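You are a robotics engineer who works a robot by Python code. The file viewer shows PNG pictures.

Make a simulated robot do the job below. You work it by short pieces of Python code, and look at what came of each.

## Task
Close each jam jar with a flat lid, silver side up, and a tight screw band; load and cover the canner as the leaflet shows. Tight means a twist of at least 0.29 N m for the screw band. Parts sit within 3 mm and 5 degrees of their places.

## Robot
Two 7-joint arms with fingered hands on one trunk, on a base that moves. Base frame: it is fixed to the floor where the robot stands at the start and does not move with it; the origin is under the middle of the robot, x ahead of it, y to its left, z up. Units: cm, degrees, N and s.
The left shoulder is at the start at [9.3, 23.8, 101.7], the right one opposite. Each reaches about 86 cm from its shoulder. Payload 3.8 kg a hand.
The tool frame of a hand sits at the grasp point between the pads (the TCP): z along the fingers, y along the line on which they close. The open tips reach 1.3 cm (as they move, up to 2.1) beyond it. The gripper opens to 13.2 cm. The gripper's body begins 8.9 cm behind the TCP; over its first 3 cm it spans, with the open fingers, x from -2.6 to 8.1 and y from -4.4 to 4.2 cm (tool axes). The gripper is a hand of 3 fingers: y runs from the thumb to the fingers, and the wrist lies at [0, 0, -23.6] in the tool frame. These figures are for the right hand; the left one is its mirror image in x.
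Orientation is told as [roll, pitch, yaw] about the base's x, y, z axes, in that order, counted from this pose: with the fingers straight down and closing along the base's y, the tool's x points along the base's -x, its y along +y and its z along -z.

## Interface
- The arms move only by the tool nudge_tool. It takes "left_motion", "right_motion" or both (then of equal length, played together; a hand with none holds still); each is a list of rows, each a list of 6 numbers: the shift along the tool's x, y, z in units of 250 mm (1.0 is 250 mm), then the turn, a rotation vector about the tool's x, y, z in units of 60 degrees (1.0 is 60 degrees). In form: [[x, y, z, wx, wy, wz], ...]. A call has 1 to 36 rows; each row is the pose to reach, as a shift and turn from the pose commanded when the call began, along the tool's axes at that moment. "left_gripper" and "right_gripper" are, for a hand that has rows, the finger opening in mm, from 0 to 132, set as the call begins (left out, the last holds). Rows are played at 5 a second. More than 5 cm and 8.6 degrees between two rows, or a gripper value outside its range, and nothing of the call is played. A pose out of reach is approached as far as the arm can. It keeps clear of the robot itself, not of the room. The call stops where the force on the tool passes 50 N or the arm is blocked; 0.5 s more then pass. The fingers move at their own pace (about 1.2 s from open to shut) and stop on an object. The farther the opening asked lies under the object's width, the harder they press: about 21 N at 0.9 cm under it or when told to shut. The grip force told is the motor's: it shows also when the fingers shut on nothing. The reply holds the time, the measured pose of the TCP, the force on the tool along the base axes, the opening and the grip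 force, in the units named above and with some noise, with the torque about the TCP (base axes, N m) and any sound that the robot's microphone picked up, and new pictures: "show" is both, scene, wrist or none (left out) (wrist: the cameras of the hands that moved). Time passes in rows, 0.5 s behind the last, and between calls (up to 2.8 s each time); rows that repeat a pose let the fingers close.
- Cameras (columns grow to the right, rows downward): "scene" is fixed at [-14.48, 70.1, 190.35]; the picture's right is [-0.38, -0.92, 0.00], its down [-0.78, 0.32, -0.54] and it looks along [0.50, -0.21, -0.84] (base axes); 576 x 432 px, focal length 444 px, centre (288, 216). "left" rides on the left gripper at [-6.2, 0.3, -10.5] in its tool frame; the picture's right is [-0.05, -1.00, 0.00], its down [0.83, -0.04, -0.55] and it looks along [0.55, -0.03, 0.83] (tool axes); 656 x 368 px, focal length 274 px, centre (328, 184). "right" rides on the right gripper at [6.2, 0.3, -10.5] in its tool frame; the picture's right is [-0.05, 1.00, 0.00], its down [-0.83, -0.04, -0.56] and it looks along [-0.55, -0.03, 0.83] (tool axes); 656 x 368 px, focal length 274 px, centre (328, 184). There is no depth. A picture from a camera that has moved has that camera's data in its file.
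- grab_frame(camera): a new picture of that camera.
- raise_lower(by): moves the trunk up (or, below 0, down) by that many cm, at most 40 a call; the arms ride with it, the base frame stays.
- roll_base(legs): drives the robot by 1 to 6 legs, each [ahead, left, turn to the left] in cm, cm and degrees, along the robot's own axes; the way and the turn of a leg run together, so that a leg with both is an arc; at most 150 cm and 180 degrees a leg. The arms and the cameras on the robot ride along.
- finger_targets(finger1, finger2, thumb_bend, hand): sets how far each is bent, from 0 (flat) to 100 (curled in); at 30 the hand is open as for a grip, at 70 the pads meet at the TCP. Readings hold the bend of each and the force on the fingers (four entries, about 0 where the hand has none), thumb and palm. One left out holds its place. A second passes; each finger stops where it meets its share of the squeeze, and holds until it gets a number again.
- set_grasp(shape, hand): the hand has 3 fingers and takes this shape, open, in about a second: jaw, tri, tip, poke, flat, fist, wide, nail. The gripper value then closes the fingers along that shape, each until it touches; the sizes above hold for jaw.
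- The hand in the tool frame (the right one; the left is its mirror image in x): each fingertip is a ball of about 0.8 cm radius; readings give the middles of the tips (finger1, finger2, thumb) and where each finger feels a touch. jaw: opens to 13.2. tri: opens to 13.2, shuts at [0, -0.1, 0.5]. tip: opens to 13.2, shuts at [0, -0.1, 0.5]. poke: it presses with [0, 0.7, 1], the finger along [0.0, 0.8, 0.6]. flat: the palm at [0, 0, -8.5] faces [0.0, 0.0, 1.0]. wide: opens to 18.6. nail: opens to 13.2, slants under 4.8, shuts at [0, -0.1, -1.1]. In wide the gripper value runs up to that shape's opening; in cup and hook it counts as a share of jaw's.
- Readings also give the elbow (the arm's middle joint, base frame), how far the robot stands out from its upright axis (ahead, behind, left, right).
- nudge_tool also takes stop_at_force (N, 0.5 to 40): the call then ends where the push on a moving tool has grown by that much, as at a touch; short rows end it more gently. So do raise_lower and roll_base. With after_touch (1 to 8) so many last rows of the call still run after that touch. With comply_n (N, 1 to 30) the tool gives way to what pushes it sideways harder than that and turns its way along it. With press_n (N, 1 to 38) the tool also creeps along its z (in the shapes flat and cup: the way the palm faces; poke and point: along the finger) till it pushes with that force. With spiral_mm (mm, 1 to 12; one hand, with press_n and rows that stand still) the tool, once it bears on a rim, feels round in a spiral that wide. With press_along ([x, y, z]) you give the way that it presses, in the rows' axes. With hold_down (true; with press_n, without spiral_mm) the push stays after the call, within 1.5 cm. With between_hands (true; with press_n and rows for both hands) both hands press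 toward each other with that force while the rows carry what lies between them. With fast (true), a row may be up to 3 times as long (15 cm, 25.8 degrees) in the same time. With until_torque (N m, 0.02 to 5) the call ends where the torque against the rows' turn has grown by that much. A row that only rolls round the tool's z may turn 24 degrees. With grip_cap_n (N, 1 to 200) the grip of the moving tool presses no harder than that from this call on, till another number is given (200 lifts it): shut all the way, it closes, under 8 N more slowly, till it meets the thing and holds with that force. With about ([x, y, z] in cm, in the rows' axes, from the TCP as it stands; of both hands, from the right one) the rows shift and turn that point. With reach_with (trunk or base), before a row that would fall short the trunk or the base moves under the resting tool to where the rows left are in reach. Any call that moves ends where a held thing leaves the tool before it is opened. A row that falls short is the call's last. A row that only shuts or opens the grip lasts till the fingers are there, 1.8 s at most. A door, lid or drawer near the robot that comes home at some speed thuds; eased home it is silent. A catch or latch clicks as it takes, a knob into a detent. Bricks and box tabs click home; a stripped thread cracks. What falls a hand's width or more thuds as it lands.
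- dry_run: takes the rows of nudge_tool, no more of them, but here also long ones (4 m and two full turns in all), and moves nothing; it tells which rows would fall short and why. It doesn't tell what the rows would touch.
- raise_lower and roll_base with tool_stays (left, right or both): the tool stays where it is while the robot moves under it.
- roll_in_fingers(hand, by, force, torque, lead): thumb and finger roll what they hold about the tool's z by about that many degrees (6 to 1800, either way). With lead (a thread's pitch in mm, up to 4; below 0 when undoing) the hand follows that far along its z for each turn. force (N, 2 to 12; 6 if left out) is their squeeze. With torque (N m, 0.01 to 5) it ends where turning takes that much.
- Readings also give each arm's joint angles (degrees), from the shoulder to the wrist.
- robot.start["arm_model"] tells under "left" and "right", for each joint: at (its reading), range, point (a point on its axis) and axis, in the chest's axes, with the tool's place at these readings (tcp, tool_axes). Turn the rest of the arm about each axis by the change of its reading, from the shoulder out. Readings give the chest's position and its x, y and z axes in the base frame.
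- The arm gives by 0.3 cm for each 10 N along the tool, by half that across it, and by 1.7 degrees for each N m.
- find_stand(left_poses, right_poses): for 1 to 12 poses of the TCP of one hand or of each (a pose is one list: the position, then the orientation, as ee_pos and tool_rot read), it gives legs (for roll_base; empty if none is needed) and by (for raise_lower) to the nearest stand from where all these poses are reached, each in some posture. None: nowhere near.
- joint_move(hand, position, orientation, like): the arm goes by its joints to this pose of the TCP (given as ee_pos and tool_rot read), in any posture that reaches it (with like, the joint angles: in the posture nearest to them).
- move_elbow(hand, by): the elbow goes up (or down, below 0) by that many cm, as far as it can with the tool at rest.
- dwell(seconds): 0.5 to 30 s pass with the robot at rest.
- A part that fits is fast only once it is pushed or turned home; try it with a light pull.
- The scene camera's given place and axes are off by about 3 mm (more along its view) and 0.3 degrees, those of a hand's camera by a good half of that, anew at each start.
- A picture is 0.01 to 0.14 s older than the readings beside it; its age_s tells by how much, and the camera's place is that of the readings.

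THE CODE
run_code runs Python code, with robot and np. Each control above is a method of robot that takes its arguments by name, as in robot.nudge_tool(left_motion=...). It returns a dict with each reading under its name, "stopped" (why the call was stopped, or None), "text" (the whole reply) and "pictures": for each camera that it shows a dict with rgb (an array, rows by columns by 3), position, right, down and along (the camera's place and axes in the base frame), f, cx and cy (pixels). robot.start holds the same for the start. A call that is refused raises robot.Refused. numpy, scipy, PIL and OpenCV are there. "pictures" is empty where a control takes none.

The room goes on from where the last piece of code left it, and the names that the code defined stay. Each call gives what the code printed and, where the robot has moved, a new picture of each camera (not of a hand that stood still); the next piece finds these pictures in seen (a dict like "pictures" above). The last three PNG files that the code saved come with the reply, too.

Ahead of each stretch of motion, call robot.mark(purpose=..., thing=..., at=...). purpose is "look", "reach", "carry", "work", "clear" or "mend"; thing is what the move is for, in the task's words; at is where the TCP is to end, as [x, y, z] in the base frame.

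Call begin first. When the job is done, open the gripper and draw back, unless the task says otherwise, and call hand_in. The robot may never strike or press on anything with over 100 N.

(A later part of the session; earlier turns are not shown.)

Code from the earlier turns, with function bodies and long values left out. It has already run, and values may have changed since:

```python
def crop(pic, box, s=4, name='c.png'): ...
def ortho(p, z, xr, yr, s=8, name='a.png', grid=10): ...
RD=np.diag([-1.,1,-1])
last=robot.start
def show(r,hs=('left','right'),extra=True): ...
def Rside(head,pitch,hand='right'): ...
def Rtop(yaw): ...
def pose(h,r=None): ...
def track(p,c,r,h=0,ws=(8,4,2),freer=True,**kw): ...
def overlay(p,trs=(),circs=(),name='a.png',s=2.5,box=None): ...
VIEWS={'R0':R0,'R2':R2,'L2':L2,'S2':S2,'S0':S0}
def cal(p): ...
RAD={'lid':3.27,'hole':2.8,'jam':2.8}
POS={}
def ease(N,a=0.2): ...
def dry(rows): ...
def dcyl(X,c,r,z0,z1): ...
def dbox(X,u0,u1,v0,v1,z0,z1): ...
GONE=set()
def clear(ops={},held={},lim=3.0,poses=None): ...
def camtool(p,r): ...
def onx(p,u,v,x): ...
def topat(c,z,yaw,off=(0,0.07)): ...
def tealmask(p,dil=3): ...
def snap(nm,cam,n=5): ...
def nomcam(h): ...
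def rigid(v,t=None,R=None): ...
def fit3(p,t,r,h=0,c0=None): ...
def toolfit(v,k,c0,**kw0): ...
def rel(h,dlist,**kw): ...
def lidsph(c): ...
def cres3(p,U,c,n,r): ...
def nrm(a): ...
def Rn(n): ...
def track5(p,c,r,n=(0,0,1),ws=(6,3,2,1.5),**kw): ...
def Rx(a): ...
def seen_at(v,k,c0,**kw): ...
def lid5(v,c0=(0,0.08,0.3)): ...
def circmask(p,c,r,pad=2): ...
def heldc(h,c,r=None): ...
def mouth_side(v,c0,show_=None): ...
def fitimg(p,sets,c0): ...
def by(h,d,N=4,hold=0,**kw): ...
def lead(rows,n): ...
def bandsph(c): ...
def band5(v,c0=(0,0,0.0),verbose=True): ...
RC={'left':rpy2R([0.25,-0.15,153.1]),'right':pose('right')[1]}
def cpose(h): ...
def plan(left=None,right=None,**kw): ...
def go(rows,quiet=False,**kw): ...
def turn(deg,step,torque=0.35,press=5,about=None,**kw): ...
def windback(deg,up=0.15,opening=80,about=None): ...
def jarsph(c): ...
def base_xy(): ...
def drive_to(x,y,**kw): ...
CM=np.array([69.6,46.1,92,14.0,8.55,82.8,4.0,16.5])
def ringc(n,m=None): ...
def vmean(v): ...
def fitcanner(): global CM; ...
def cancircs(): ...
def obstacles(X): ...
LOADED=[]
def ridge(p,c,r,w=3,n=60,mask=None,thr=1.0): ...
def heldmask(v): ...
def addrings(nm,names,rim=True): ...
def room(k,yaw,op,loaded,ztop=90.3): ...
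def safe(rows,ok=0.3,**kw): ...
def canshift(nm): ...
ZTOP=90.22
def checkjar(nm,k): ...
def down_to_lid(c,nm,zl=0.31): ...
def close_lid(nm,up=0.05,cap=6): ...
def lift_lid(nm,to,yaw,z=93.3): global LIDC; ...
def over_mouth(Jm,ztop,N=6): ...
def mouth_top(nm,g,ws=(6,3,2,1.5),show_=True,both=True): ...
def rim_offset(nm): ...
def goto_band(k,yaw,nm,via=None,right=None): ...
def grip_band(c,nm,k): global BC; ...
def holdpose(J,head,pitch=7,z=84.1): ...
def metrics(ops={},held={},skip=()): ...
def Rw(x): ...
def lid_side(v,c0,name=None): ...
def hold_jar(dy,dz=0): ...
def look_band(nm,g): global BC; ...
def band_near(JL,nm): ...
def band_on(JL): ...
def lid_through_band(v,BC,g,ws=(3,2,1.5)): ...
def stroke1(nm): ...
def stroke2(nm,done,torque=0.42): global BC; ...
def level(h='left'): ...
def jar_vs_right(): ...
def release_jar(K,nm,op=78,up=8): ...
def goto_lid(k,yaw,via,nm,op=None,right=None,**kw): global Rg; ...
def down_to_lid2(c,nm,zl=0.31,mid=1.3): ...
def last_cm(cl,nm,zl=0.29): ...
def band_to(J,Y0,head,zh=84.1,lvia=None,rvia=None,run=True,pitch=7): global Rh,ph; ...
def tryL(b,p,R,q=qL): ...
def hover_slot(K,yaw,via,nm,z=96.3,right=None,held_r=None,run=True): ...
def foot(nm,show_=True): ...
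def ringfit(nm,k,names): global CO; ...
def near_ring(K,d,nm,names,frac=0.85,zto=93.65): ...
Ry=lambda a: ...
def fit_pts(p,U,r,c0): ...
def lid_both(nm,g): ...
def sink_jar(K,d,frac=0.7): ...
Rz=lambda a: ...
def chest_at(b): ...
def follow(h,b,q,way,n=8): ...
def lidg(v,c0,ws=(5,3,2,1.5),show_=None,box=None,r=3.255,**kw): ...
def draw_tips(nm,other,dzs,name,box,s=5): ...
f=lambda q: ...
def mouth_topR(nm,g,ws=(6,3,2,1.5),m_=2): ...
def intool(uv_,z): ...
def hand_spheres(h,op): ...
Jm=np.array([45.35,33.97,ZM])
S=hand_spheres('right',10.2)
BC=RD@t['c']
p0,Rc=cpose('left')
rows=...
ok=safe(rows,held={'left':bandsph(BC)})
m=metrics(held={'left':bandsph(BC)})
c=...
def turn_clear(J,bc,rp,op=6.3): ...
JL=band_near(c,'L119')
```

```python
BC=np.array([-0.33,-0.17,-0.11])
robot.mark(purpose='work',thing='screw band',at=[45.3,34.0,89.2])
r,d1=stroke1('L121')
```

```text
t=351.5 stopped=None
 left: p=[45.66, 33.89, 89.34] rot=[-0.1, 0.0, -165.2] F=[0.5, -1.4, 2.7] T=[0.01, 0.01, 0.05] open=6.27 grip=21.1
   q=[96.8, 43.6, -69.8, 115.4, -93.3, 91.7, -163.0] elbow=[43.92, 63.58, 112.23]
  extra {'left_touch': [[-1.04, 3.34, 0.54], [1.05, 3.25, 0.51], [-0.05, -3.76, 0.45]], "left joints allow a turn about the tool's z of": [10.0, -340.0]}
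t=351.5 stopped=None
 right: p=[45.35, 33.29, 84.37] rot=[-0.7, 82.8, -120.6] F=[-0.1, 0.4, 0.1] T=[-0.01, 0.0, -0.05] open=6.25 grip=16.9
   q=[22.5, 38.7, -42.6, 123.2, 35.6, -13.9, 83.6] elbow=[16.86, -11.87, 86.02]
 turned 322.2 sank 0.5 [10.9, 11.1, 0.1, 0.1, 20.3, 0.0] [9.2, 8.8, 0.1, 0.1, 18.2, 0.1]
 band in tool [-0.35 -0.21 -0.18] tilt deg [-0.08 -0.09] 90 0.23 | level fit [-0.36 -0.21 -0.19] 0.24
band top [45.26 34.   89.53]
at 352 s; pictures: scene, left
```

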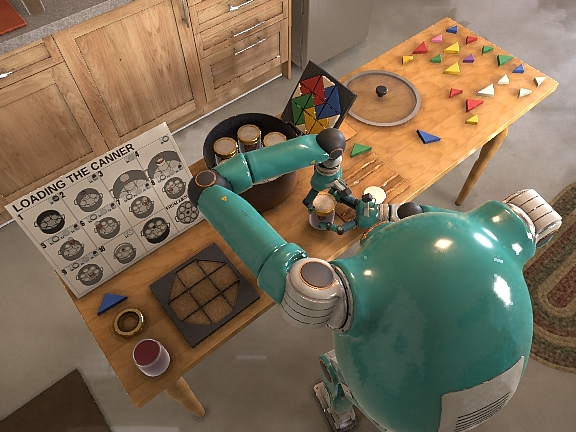

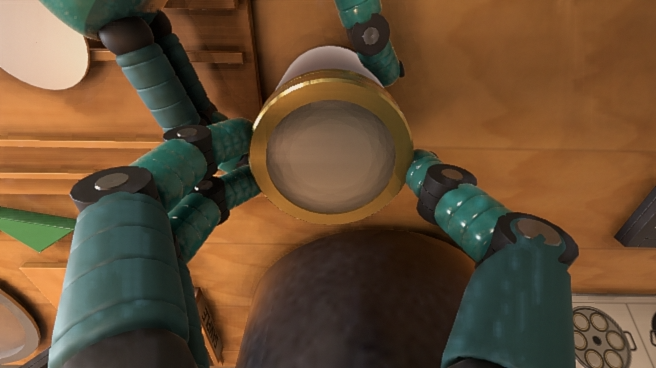

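```python
def stroke2(nm,done,torque=0.42,bc=None):
    global BC
    BC=np.array([-0.09,-0.12,-0.15]) if bc is None else np.array(bc)
    r=windback(162-last['left_joint angles'][6],up=0.1,opening=80 if bc is None else 82)
    if r['stopped']: return r
    snap(nm,'left');c3,n,t=band5(VIEWS[nm],BC)
    d=c3-np.array([-0.06,-0.11,-0.1]);d=np.clip(d,-.45,.45);print(' regrip shift',d);BC=np.array([-0.06,-0.11,-0.1])
    r=rel('left',[list(d)]*2,left_gripper=50,quiet=True);print(r['left_wrist_force'],r['left_finger forces'])
    rem=457-done;a=[];x=0
    while len(a)<36:
        left_=rem-x
        x+=15 if left_>42 else 8 if left_>24 else 4 if left_>12 else 2
        a.append(x)
    rows=[[0,0,0,0,0,float(v/60)] for v in a];q0=last['left_joint angles'][6]
    r=go({'left_motion':rows},until_torque=torque,press_n=3,about=[-0.06,-0.11,-0.1]);show(r,['right'],False)
    print(' turned',q0-r['left_joint angles'][6],'total',done+q0-r['left_joint angles'][6]);return r
r=stroke2('L122',d1,bc=[-0.35,-0.2,-0.18])
snap('L123','left');c3,n,t=band5(VIEWS['L123'],BC);print('band top',heldc('left',c3))
snap('R123','right');crop(VIEWS['R123'],(170,0,490,130),s=5,name='b.png')
print([(y,tuple(np.round(room('FL',y,7.8,LOADED),1))) for y in range(-60,220,10) if min(room('FL',y,7.8,LOADED))>0.5])
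```

```text
t=356.0 stopped=None
 left: p=[45.65, 33.57, 89.39] rot=[-0.1, 0.2, 159.8] F=[0.0, -0.2, 0.6] T=[0.01, 0.0, -0.01] open=7.92 grip=0.1
   q=[88.9, 39.6, -59.9, 115.4, -98.3, 101.2, 161.6] elbow=[43.51, 63.18, 107.65]
  extra {"left joints allow a turn about the tool's z of": [330.0, -10.0]}
 band in tool [-0.33 -0.2  -0.14] tilt deg [0.2  0.05] 88 0.14 | level fit [-0.33 -0.2  -0.13] 0.15
 regrip shift [-0.27 -0.09 -0.03]
[2.1, 0.3, -0.6] [6.5, 8.3, 0.1, 0.1, 15.3, 0.0]
t=361.5 stopped=stopped in row 20 (left hand): the torque grew by the amount asked; the commanded pose is now the measured one
 left: p=[45.25, 34.04, 89.06] rot=[0.0, 0.1, 20.4] F=[1.1, -0.6, 0.7] T=[0.01, 0.01, 0.27] open=6.31 grip=20.7
   q=[92.5, 42.3, -64.9, 116.5, -95.7, 96.1, 23.1] elbow=[43.64, 63.81, 109.75]
  extra {'left_touch': [[-1.01, 3.3, 0.5], [1.06, 3.4, 0.52], [0.1, -3.59, 0.39]], "left joints allow a turn about the tool's z of": [190.0, -150.0], 'stopped in row 20 (left hand)': 'the torque grew by the amount asked; the commanded pose is now the measured one'}
t=361.5 stopped=stopped in row 20 (left hand): the torque grew by the amount asked; the commanded pose is now the measured one
 right: p=[45.35, 33.24, 84.37] rot=[-1.0, 83.0, -121.8] F=[-1.5, 1.7, 0.9] T=[0.02, 0.05, -0.2] open=6.3 grip=18.4
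   q=[21.3, 37.4, -41.5, 123.7, 34.5, -15.0, 83.5] elbow=[15.9, -11.38, 85.96]
 turned 138.9 total 461.09999999999997
 band in tool [-0.07 -0.13 -0.06] tilt deg [-0.9   0.22] 80 0.35 | level fit [-0.09 -0.13 -0.13] 0.43
band top [45.39 33.95 89.19]
[(170, (np.float64(1.6), np.float64(0.8))), (180, (np.float64(1.5), np.float64(1.6))), (190, (np.float64(0.8), np.float64(2.4)))]
at 361 s; pictures: scene, left, b.png
```

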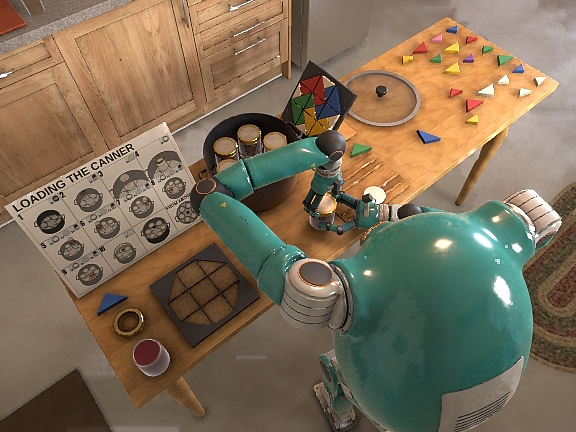

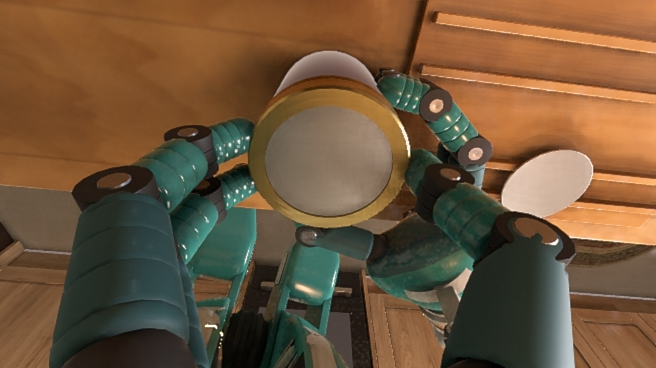

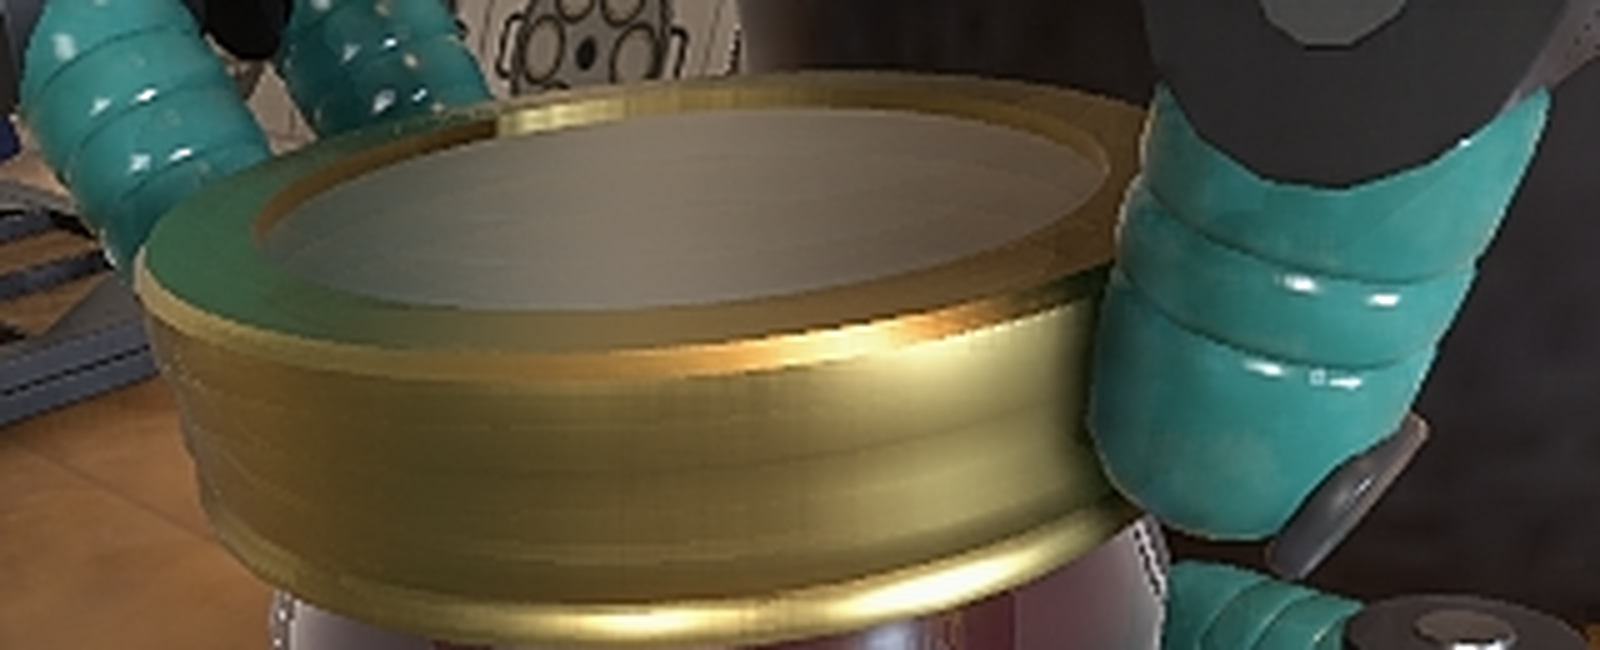

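```python
BC=np.array([-0.07,-0.1,-0.05])
level();RC['right']=pose('right')[1];GONE.add('J2')
pl,Rl=cpose('left');pr_,Rr=cpose('right');cK=ringc('FL')
left=[(pl+[0,0,7.5],Rtop(30)),(np.array([48,37,104.0]),Rtop(80)),(np.array([54,43,105]),Rtop(128)),(np.r_[cK[:2]+[-1.0,-0.8],104.6],Rtop(172)),topat(cK,101.0,180,BC[:2]),topat(cK,96.3,180,BC[:2])]
right=[(pr_-5.5*Rr[:,2]+[0,0,1.0],Rr),(np.array([41,22,89]),Rside(68,8)),(np.r_[base_xy()+[32,-26],94.8],Rside(80,10))]
rows=plan(left=left,right=right,vmax=2.6,blend=1.0)
ok=safe(rows,ops={'right':10.2},held={'left':jarsph(BC)});print(ok,len(rows['left_motion']));jar_vs_right()
m=metrics(ops={'right':10.2},held={'left':jarsph(BC)});print({k:round(float(v),1) for k,v in m.items() if v<3 or k[1]=='wrist'})
for (a,_),(b_,Rb) in zip(plan.poses['left'],plan.poses['right']):
    X=S[:,:3]@Rb.T+b_;print(a,b_,round((dcyl(X,POS['lid_FM'],3.3,80,81.9)-S[:,3]).min(),1))
```

```text
clear left {'table': (0.7, 1), 'rack': (1.1, 1), 'canner': (1.3, 24), 'in_L': (1.5, 28)}
 clear right {'table': (1.4, 1), 'rack': (0.6, 1)}
 hands apart 1.3 1
True 28
 jar to right hand 0.9
{('left', 'table'): 0.7, ('left', 'rack'): 1.1, ('left', 'canner'): 1.3, ('left', 'in_L'): 1.5, ('left', 'wrist'): 38.8, ('right', 'table'): 1.4, ('right', 'rack'): 0.6, ('right', 'wrist'): 30.9, 'apart': 1.3}
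[45.25 34.04 89.9 ] [45.13 32.88 84.5 ] 3.8
[45.25 34.04 91.04] [44.84 32.38 84.68] 3.8
[45.25 34.04 92.57] [44.44 31.72 84.91] 3.7
[45.25 34.04 94.39] [43.97 30.93 85.19] 3.5
[45.37 34.17 96.25] [43.42 29.96 85.54] 3.1
[45.68 34.51 97.73] [42.89 28.88 85.96] 3.0
[46.13 34.99 98.95] [42.43 27.7  86.44] 3.0
[ 46.58  35.47 100.17] [42.07 26.5  86.97] 3.4
[ 47.02  35.94 101.35] [41.79 25.32 87.5 ] 3.8
[ 47.47  36.43 102.57] [41.5  24.1  88.05] 4.2
[ 48.02  37.01 103.6 ] [41.23 22.87 88.58] 4.7
[ 48.82  37.82 104.12] [41.01 21.65 89.05] 5.1
[ 49.83  38.83 104.31] [40.81 20.38 89.51] 5.5
[ 50.83  39.83 104.47] [40.65 19.13 89.92] 5.9
[ 51.85  40.85 104.64] [40.49 17.83 90.33] 6.4
[ 52.87  41.87 104.81] [40.34 16.54 90.75] 6.8
[ 53.86  42.83 104.93] [40.18 15.28 91.15] 7.2
[ 54.85  43.74 104.93] [40.03 13.99 91.57] 7.6
[ 55.8   44.56 104.86] [39.87 12.73 91.97] 8.1
[ 56.78  45.41 104.79] [39.72 11.44 92.38] 8.8
[ 57.77  46.26 104.71] [39.56 10.14 92.8 ] 9.6
[ 58.71  47.06 104.53] [39.41  8.89 93.2 ] 10.4
[ 59.54  47.72 103.4 ] [39.25  7.63 93.6 ] 11.3
[ 60.07  48.09 101.51] [39.12  6.53 93.96] 12.2
[60.3  48.23 99.72] [39.01  5.61 94.25] 12.9
[60.35 48.26 98.28] [38.92  4.89 94.48] 13.5
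[60.35 48.26 97.14] [38.85  4.32 94.67] 14.0
[60.35 48.26 96.3 ] [38.8  3.9 94.8] 14.3
at 361 s; pictures: scene
```

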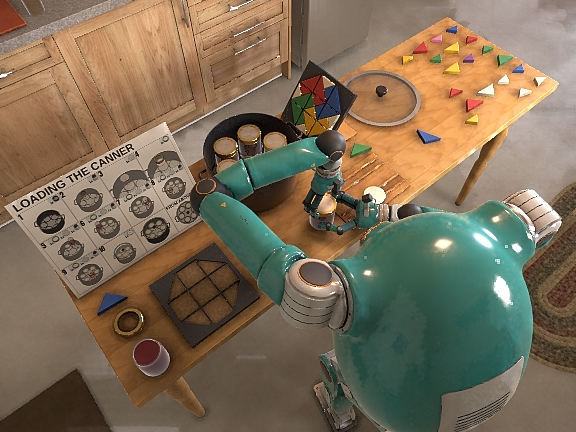

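```python
robot.mark(purpose='carry',thing='closed jam jar',at=[60.4,48.4,90.2])
r=go(lead(rows,2),right_gripper=102)
snap('L124','left',8);c3,n,t=band5(VIEWS['L124'],BC);BC=RD@t['c'];fc,tf=foot('L124');rc,trs=ringfit('L124','FL',['FL','FR']);print(rc-fc)
overlay(rigid(VIEWS['L124']),[tf],[(ringc(k)+rc-ringc('FL'),CM[6]) for k in('FR','FL')]+[(fc,3.55)],box=(140,0,470,150),s=4.5)
```

```text
t=369.3 stopped=None
 left: p=[60.52, 48.0, 96.26] rot=[-0.1, -0.1, 179.4] F=[-0.4, 0.2, -4.8] T=[0.01, 0.0, 0.0] open=6.22 grip=21.3
   q=[106.1, 60.1, -75.3, 90.4, -81.6, 90.4, 143.3] elbow=[40.58, 70.43, 119.5]
 right: p=[39.1, 3.81, 94.7] rot=[0.4, 80.0, -99.2] F=[1.0, -0.1, 0.2] T=[-0.02, 0.04, 0.0] open=10.15 grip=0.0
   q=[41.9, 110.3, -68.9, 118.4, 18.7, 59.4, 127.9] elbow=[16.48, -25.02, 121.51]
  extra {'left_touch': [[-1.01, 3.29, 0.49], [1.01, 3.39, 0.54], [0.02, -3.62, 0.36]], "left joints allow a turn about the tool's z of": [310.0, -30.0], "right joints allow a turn about the tool's z of": [40.0, -300.0]}
 band in tool [-0.05 -0.16  0.06] tilt deg [1.   0.24] 89 0.18 | level fit [-0.03 -0.16  0.11] 0.31
 foot [60.44 48.22 87.6 ] 61 0.16 in tool [-0.06 -0.21  8.66]
 rings [('FL', 18), ('FR', 23)] shift [-0.1  -0.08] rms 0.31
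[-0.27  0.06 -3.68]
at 369 s; pictures: scene, right, left, a.png
```

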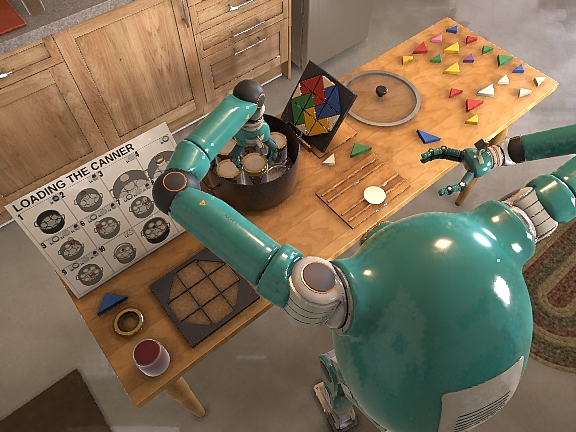

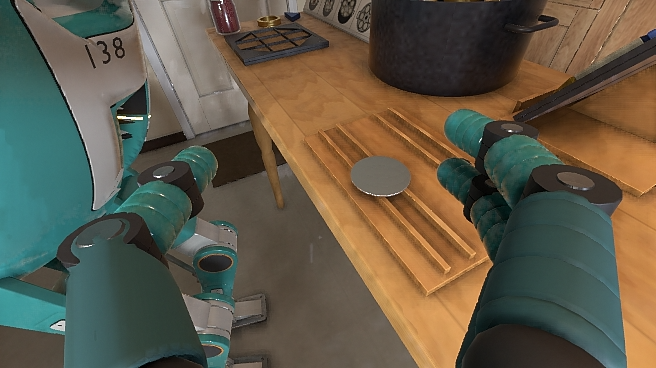

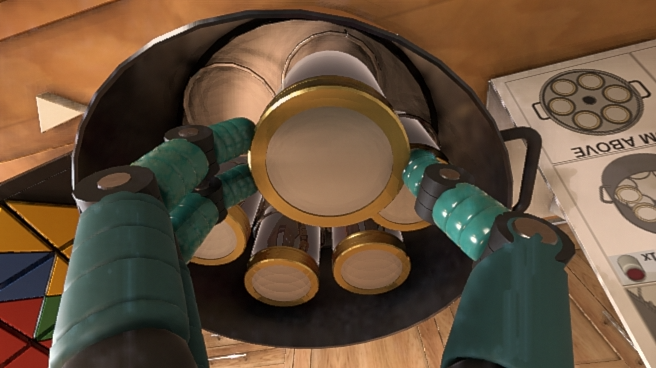

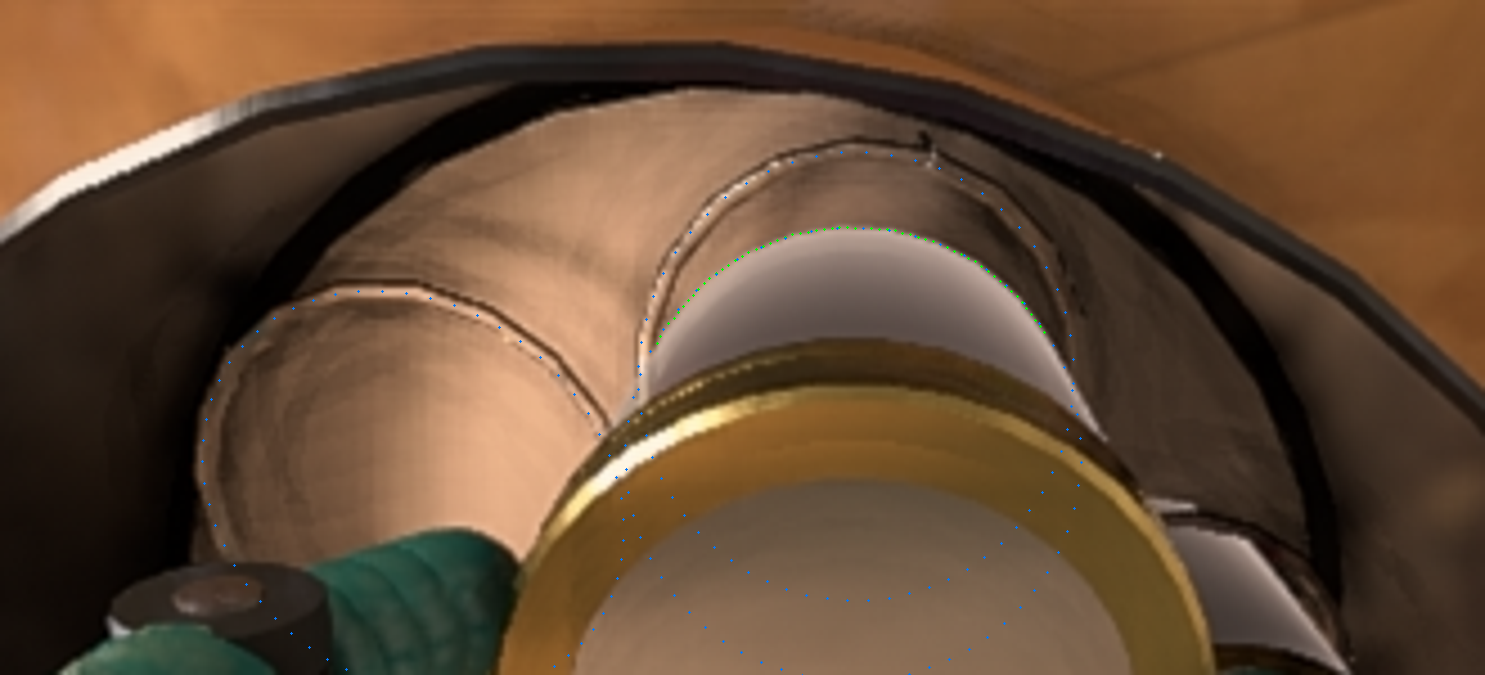

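```python
d=near_ring('FL',rc-fc,'L125',['FL','FR'],frac=0.9)
```

```text
[60.18, 48.14, 93.68] [-0.1, -0.1, 179.4] [-0.6, 0.0, -4.8] None
 band in tool [-0.05 -0.16  0.06] tilt deg [1.   0.29] 89 0.18 | level fit [-0.03 -0.16  0.11] 0.31
 foot [60.1  48.38 85.02] 61 0.18 in tool [-0.06 -0.22  8.66]
 rings [('FR', 23)] shift [-0.11 -0.17] rms 0.56
ring-foot [ 0.06 -0.18 -1.1 ]
at 371 s; pictures: scene, left, a.png
```

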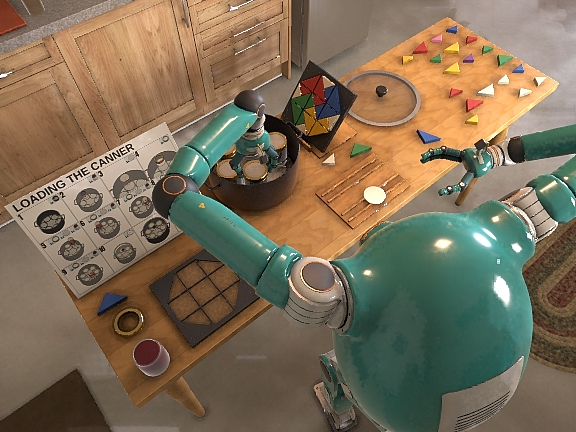

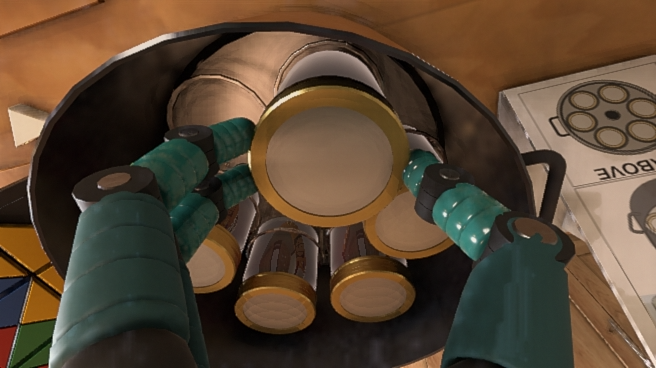

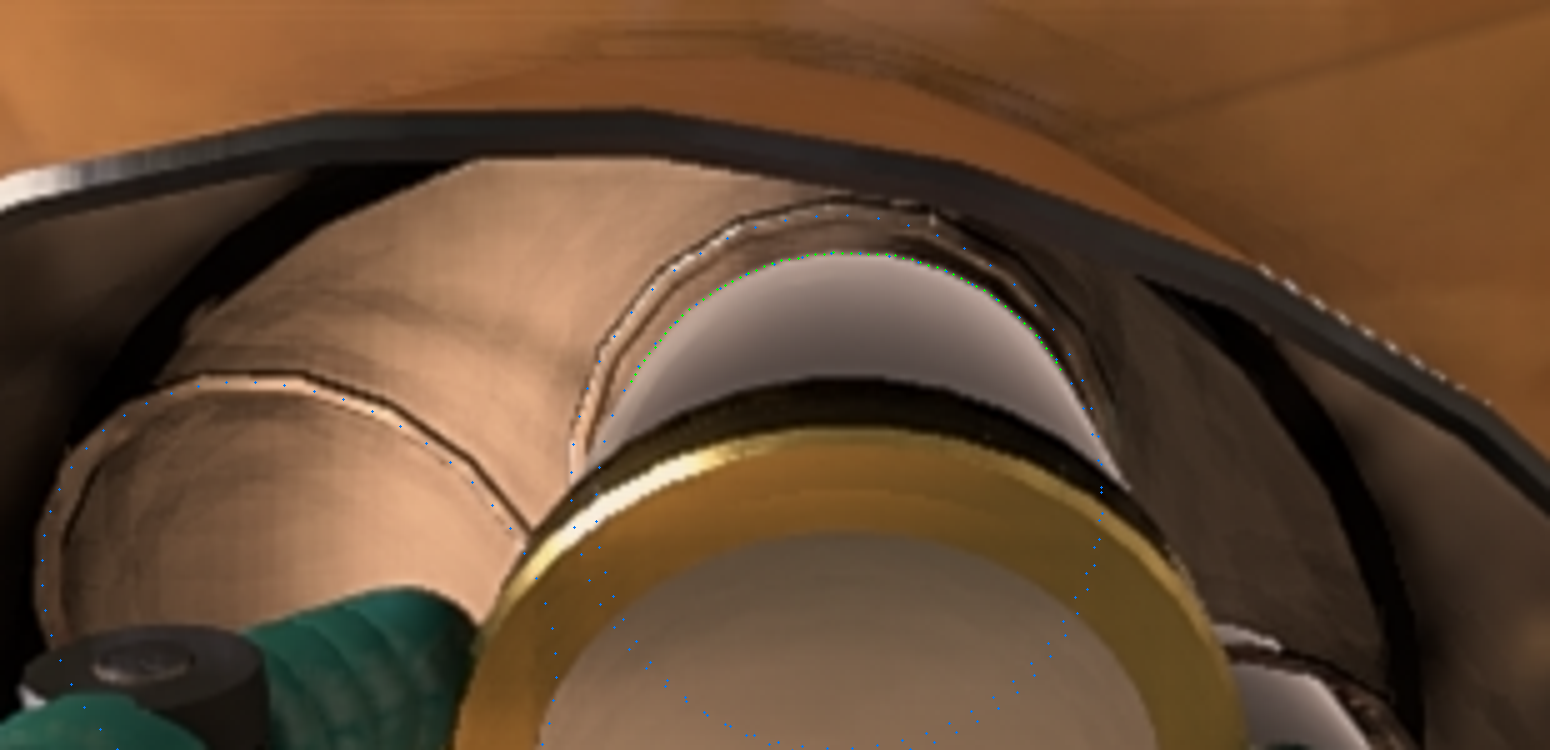

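```python
r=sink_jar('FL',np.array([0.02,-0.15]))
```

```text
t=373.4 stopped=stopped in row 12 (left hand): the force on the tool changed by as much as was asked; the commanded pose now lies on the row's line, as far along as the tool got
 left: p=[60.3, 48.14, 90.18] rot=[-0.1, -0.1, 179.4] F=[0.8, 0.2, -2.2] T=[0.04, 0.04, -0.05] open=6.22 grip=20.8
   q=[100.5, 59.0, -77.1, 91.9, -86.0, 84.7, 144.3] elbow=[40.68, 70.56, 116.55]
  extra {'left_touch': [[-0.95, 3.33, 0.49], [0.96, 3.27, 0.52], [-0.01, -3.72, 0.41]], "left joints allow a turn about the tool's z of": [310.0, -30.0], 'stopped in row 12 (left hand)': "the force on the tool changed by as much as was asked; the commanded pose now lies on the row's line, as far along as the tool got"}
jar [60.25 48.3  90.12] [60.24 48.31 81.12] [60.28 48.36 83.92]
at 373 s; pictures: scene, left
```

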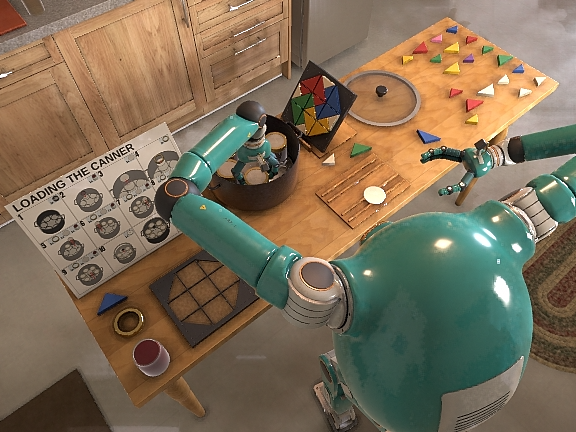

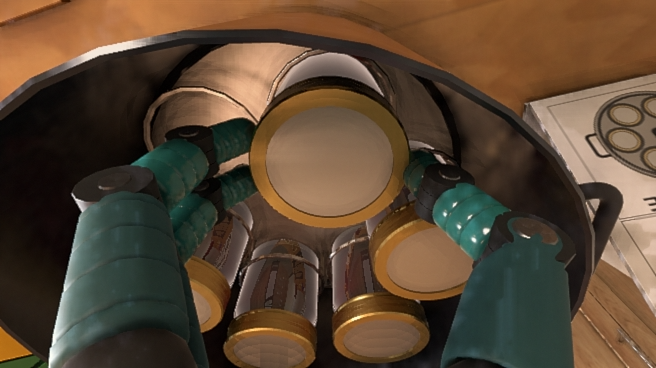

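```python
r=release_jar('FL','L126',op=74);print(r['left_fingertips']);rc,trs=ringfit('L126','FL',['FL','FR'])
for k in('R','BR','BL','L'):
    try:
        p=rigid(VIEWS['L126']);t=track(p,np.r_[ringc(k)[:2],ZTOP],RAD['hole'],ws=(4,2,1.5),freer=False);print(k,t['c']-np.r_[ringc(k)[:2],ZTOP],t['n'],round(t['rms'],2))
    except Exception as e: print(k,e)
```

```text
t=375.3 stopped=None
 left: p=[60.1, 48.38, 98.35] rot=[-0.1, -0.1, 179.5] F=[-0.2, -1.0, 0.0] T=[-0.03, 0.02, -0.01] open=7.41 grip=0.0
   q=[107.1, 61.1, -73.5, 90.8, -80.5, 92.9, 143.3] elbow=[40.23, 70.29, 120.09]
  extra {"left joints allow a turn about the tool's z of": [310.0, -30.0]}
 jar FL [60.1  48.29 90.22] 90 0.16 | 5dof [60.14 48.29 90.11] [ 0.28 -0.12] ring [60.28 48.36 83.92]
[[-1.22, 4.37, 0.5], [1.13, 4.52, 0.42], [-0.02, -4.68, 0.31]]
 rings [('FR', 24)] shift [-0.11 -0.01] rms 0.52
R [-0.26  0.07  0.  ] 39 0.32
BR [-0.12  0.06  0.  ] 74 0.25
BL [-0.02  0.14  0.  ] 76 0.31
L [-0.18 -0.02  0.  ] 61 0.38
at 375 s; pictures: scene, left, a.png
```

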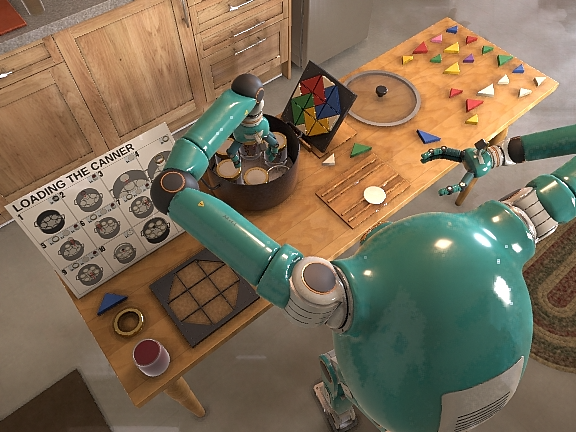

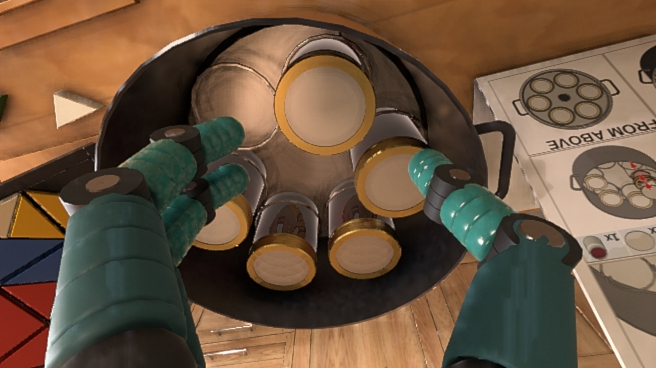

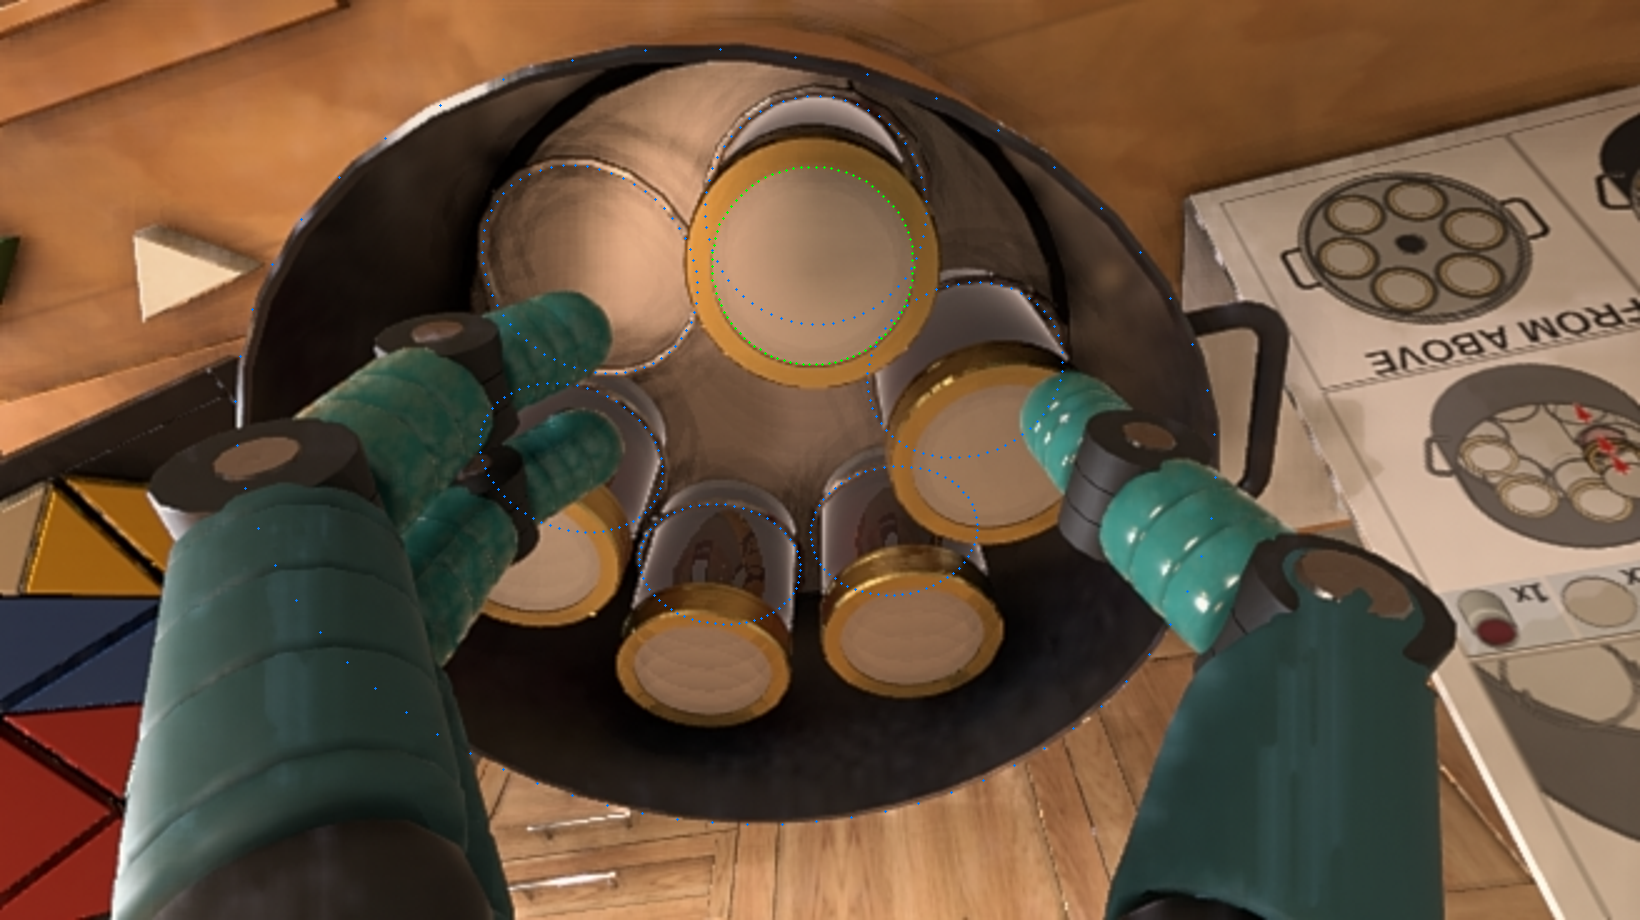

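```python
snap('S126','scene',8);ortho(cal(VIEWS['S126']),81.0,(10,62),(58,105),s=20,name='b.png',grid=5)
c=POS['lid_FM'];Rg=Rtop(128)@Rx(-0.7)
robot.mark(purpose='reach',thing='flat lid',at=[float(c[0]),float(c[1]),82.2])
hover=(np.r_[c[:2],85.4]-Rg@np.array([0,.05,0]),Rg)
rows=plan(left=[(np.array([52,31,98]),Rtop(150)),(hover[0]+[0.6,1.5,4],Rg),hover],vmax=3.6,blend=1.2)
ok=safe(rows);m=metrics();print({k[1]:round(float(v),1) for k,v in m.items() if v<4 or k[1]=='wrist'})
if ok and min(v for k_,v in m.items() if k_[1]!='wrist')>1.8:
    r=go(rows);snap('L127','left');c,t=seen_at(VIEWS['L127'],'lid',c)
    overlay(rigid(VIEWS['L127']),[t],s=2)
```

```text
clear left {'rack': (2.5, 14)}
 hands apart 7.3 14
{'table': 4.0, 'rack': 2.5, 'canner': 3.4, 'wrist': 46.7}
t=378.5 stopped=None
 left: p=[46.73, 15.82, 85.47] rot=[0.8, 0.1, 128.4] F=[-0.2, -0.3, -0.3] T=[-0.02, 0.01, 0.01] open=7.41 grip=0.1
   q=[107.6, 13.1, -80.7, 81.5, -91.3, 82.1, 129.2] elbow=[44.52, 45.92, 113.08]
  extra {"left joints allow a turn about the tool's z of": [300.0, -40.0]}
 seen lid [46.48 16.06 81.91] map [46.54 16.08 81.87] rms 0.19 90
at 379 s; pictures: scene, left, b.png, a.png
```

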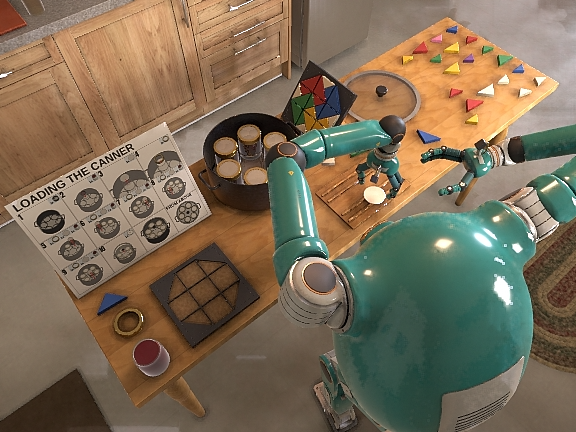

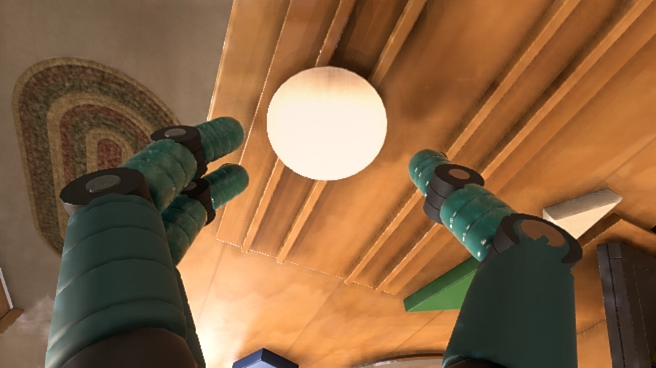

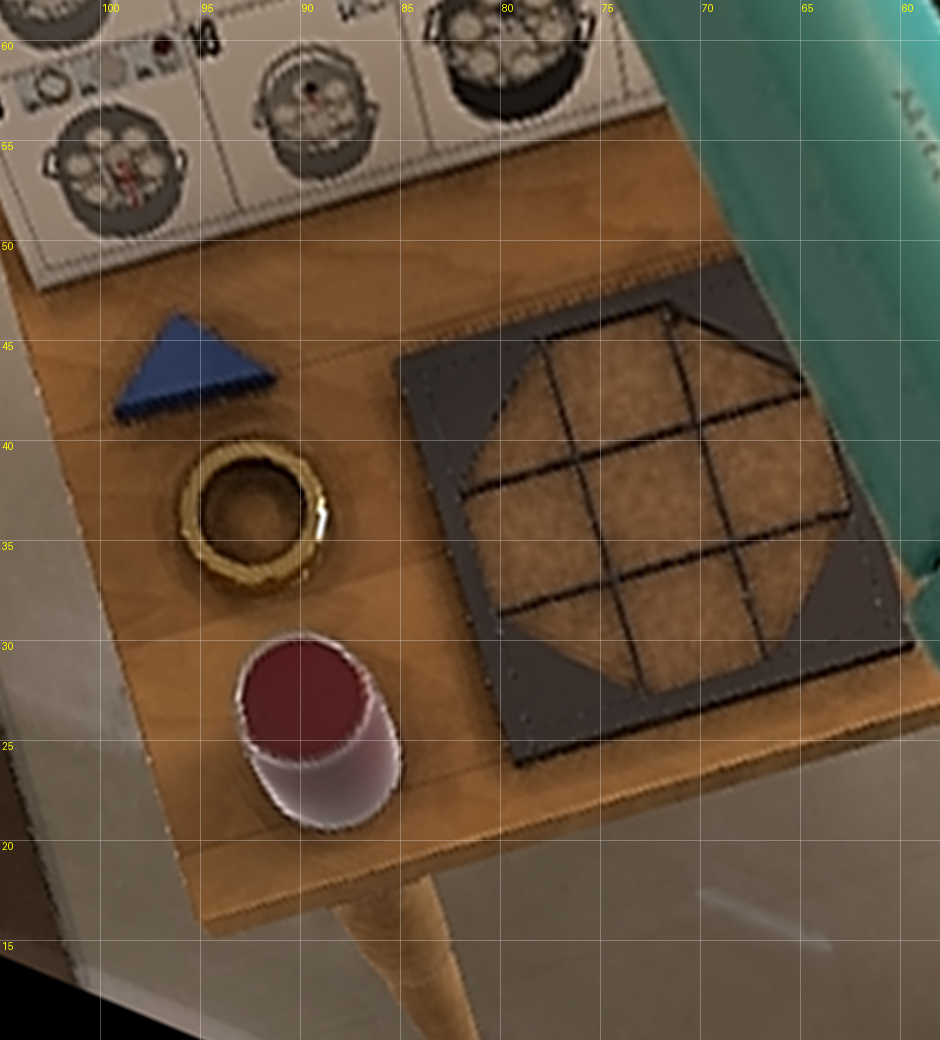

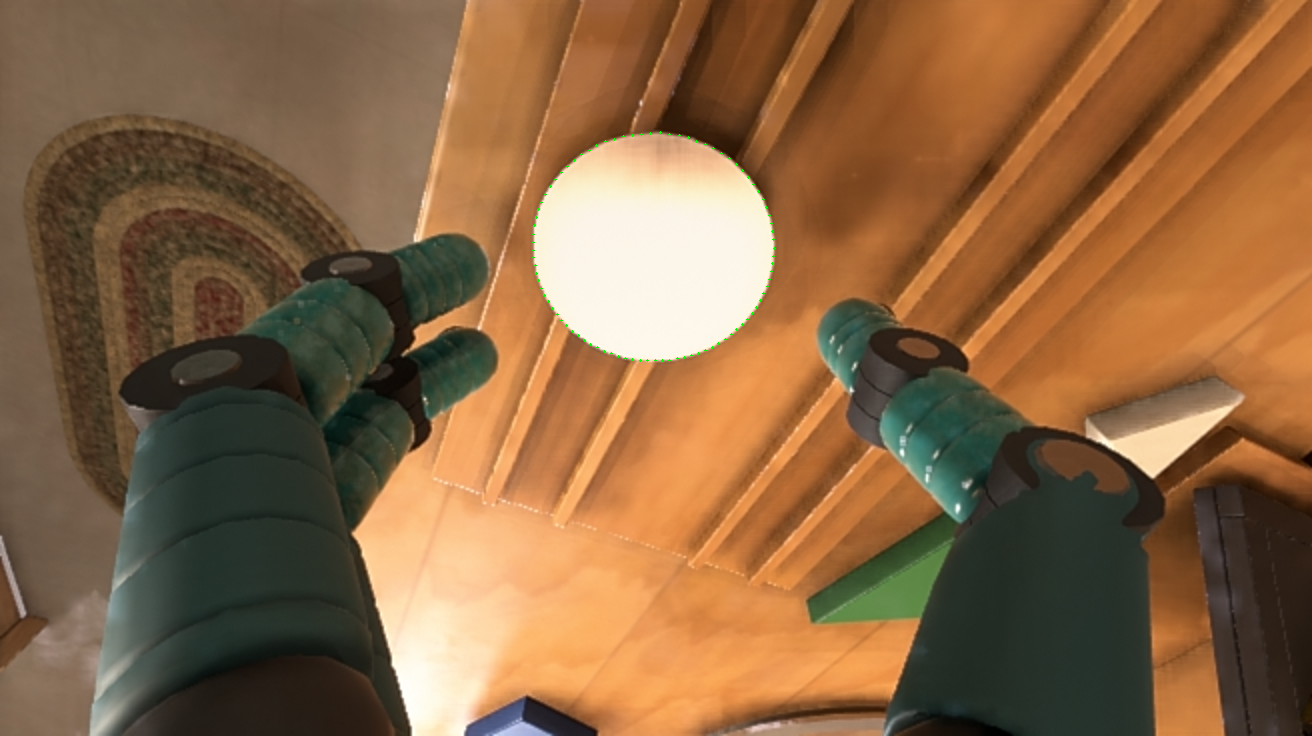

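```python
c[2]=81.89
cl,n,t=down_to_lid2(c,'L128')
cl,n,t=last_cm(cl,'L129',zl=0.3)
```

```text
[46.53, 16.15, 83.48] [0.8, 0.2, 128.5] [46.51 16.08 82.2 ]
 lid in tool [-0.01  0.02  1.59] tilt deg [0.26 0.69] z at f1,f2,thumb [1.62 1.63 1.55] 90 0.18
[46.44, 15.96, 82.24] [0.8, 0.2, 128.4] [0.3, 0.1, 2.3] [[-1.22, 4.37, 0.5], [1.13, 4.52, 0.42], [-0.02, -4.68, 0.31]] [0.0, 0.0, 0.1, 0.0, 1.7, 0.0]
 lid in tool [-0.01 -0.08  0.33] tilt deg [0.1 0.7] z at f1,f2,thumb [0.37 0.37 0.29] 90 0.22
at 381 s; pictures: scene, left
```

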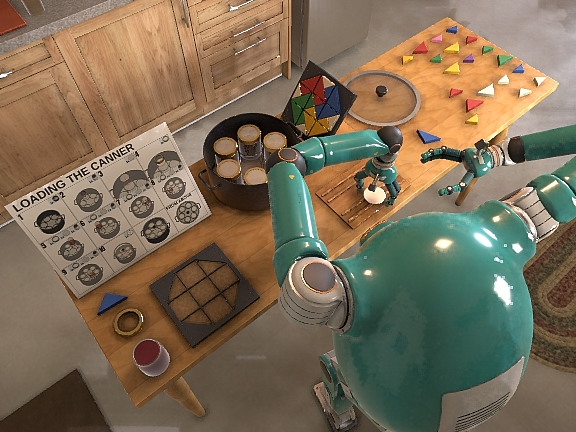

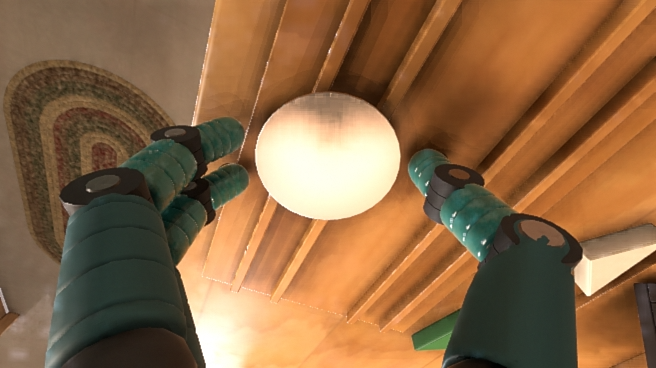

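```python
r=rel('left',[[0,-0.05,-0.06]]*5,left_gripper=60,grip_cap_n=6);print(r['left_fingertips'],r['left_finger forces'])
snap('L130','left');cl,n,t=lid5(VIEWS['L130'],(0.0,0.0,0.33))
```

```text
t=382.7 stopped=None
 left: p=[46.68, 16.14, 82.17] rot=[0.8, 0.2, 128.5] F=[-0.6, 0.0, 1.5] T=[0.02, -0.03, 0.0] open=6.04 grip=0.5
   q=[104.8, 12.3, -83.0, 81.0, -93.8, 79.6, 129.3] elbow=[44.32, 45.51, 110.88]
  extra {'left_mean force': [-0.07, -0.29, 0.96], 'left_touch': [[-0.95, 3.05, 0.46], [0.93, 3.15, 0.4], [-0.1, -3.68, 0.67]], 'right_mean force': [0.1, -0.01, -0.04], "left joints allow a turn about the tool's z of": [300.0, -40.0]}
[[-1.23, 3.65, 0.52], [1.17, 3.71, 0.5], [-0.07, -4.08, 0.49]] [0.9, 0.8, 0.0, 0.1, 2.5, 0.0]
 lid in tool [-0.03 -0.07  0.29] tilt deg [1.24 0.47] z at f1,f2,thumb [0.3  0.34 0.27] 81 0.3
at 383 s; pictures: scene, left
```

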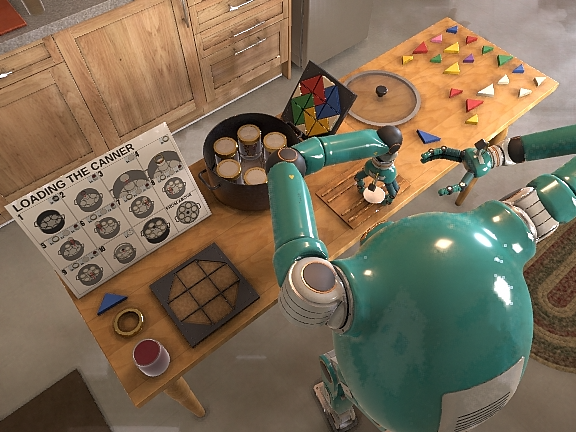

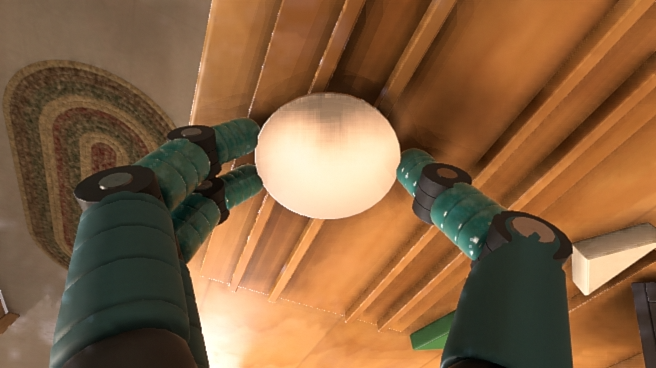

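```python
robot.mark(purpose='carry',thing='flat lid',at=[23.9,88.2,89.4])
r=rel('left',[[0,0,-0.08],[0,0,-0.18],[0,0,-0.35],[0,0,-0.6],[0,0,-0.9]]);print(r['left_fingertips'],r['left_finger forces'])
snap('L131','left');cl,n,t=lid5(VIEWS['L131'],(0.0,0.0,0.33))
```

```text
t=384.0 stopped=None
 left: p=[46.62, 16.12, 82.93] rot=[0.8, 0.2, 128.5] F=[0.1, 0.0, -0.4] T=[0.0, 0.0, -0.01] open=6.04 grip=1.1
   q=[105.4, 12.7, -82.4, 81.5, -93.3, 80.2, 129.4] elbow=[44.39, 45.97, 111.65]
  extra {'left_touch': [[-0.93, 2.99, 0.36], [0.93, 3.14, 0.45], [0.05, -3.27, 0.23]], "left joints allow a turn about the tool's z of": [300.0, -40.0]}
[[-1.23, 3.65, 0.52], [1.17, 3.71, 0.5], [-0.07, -4.08, 0.49]] [0.7, 0.6, 0.0, 0.1, 1.2, 0.0]
 lid in tool [-0.02 -0.09  0.32] tilt deg [2.25 0.41] z at f1,f2,thumb [0.31 0.39 0.3 ] 76 0.29
at 384 s; pictures: scene, left
```

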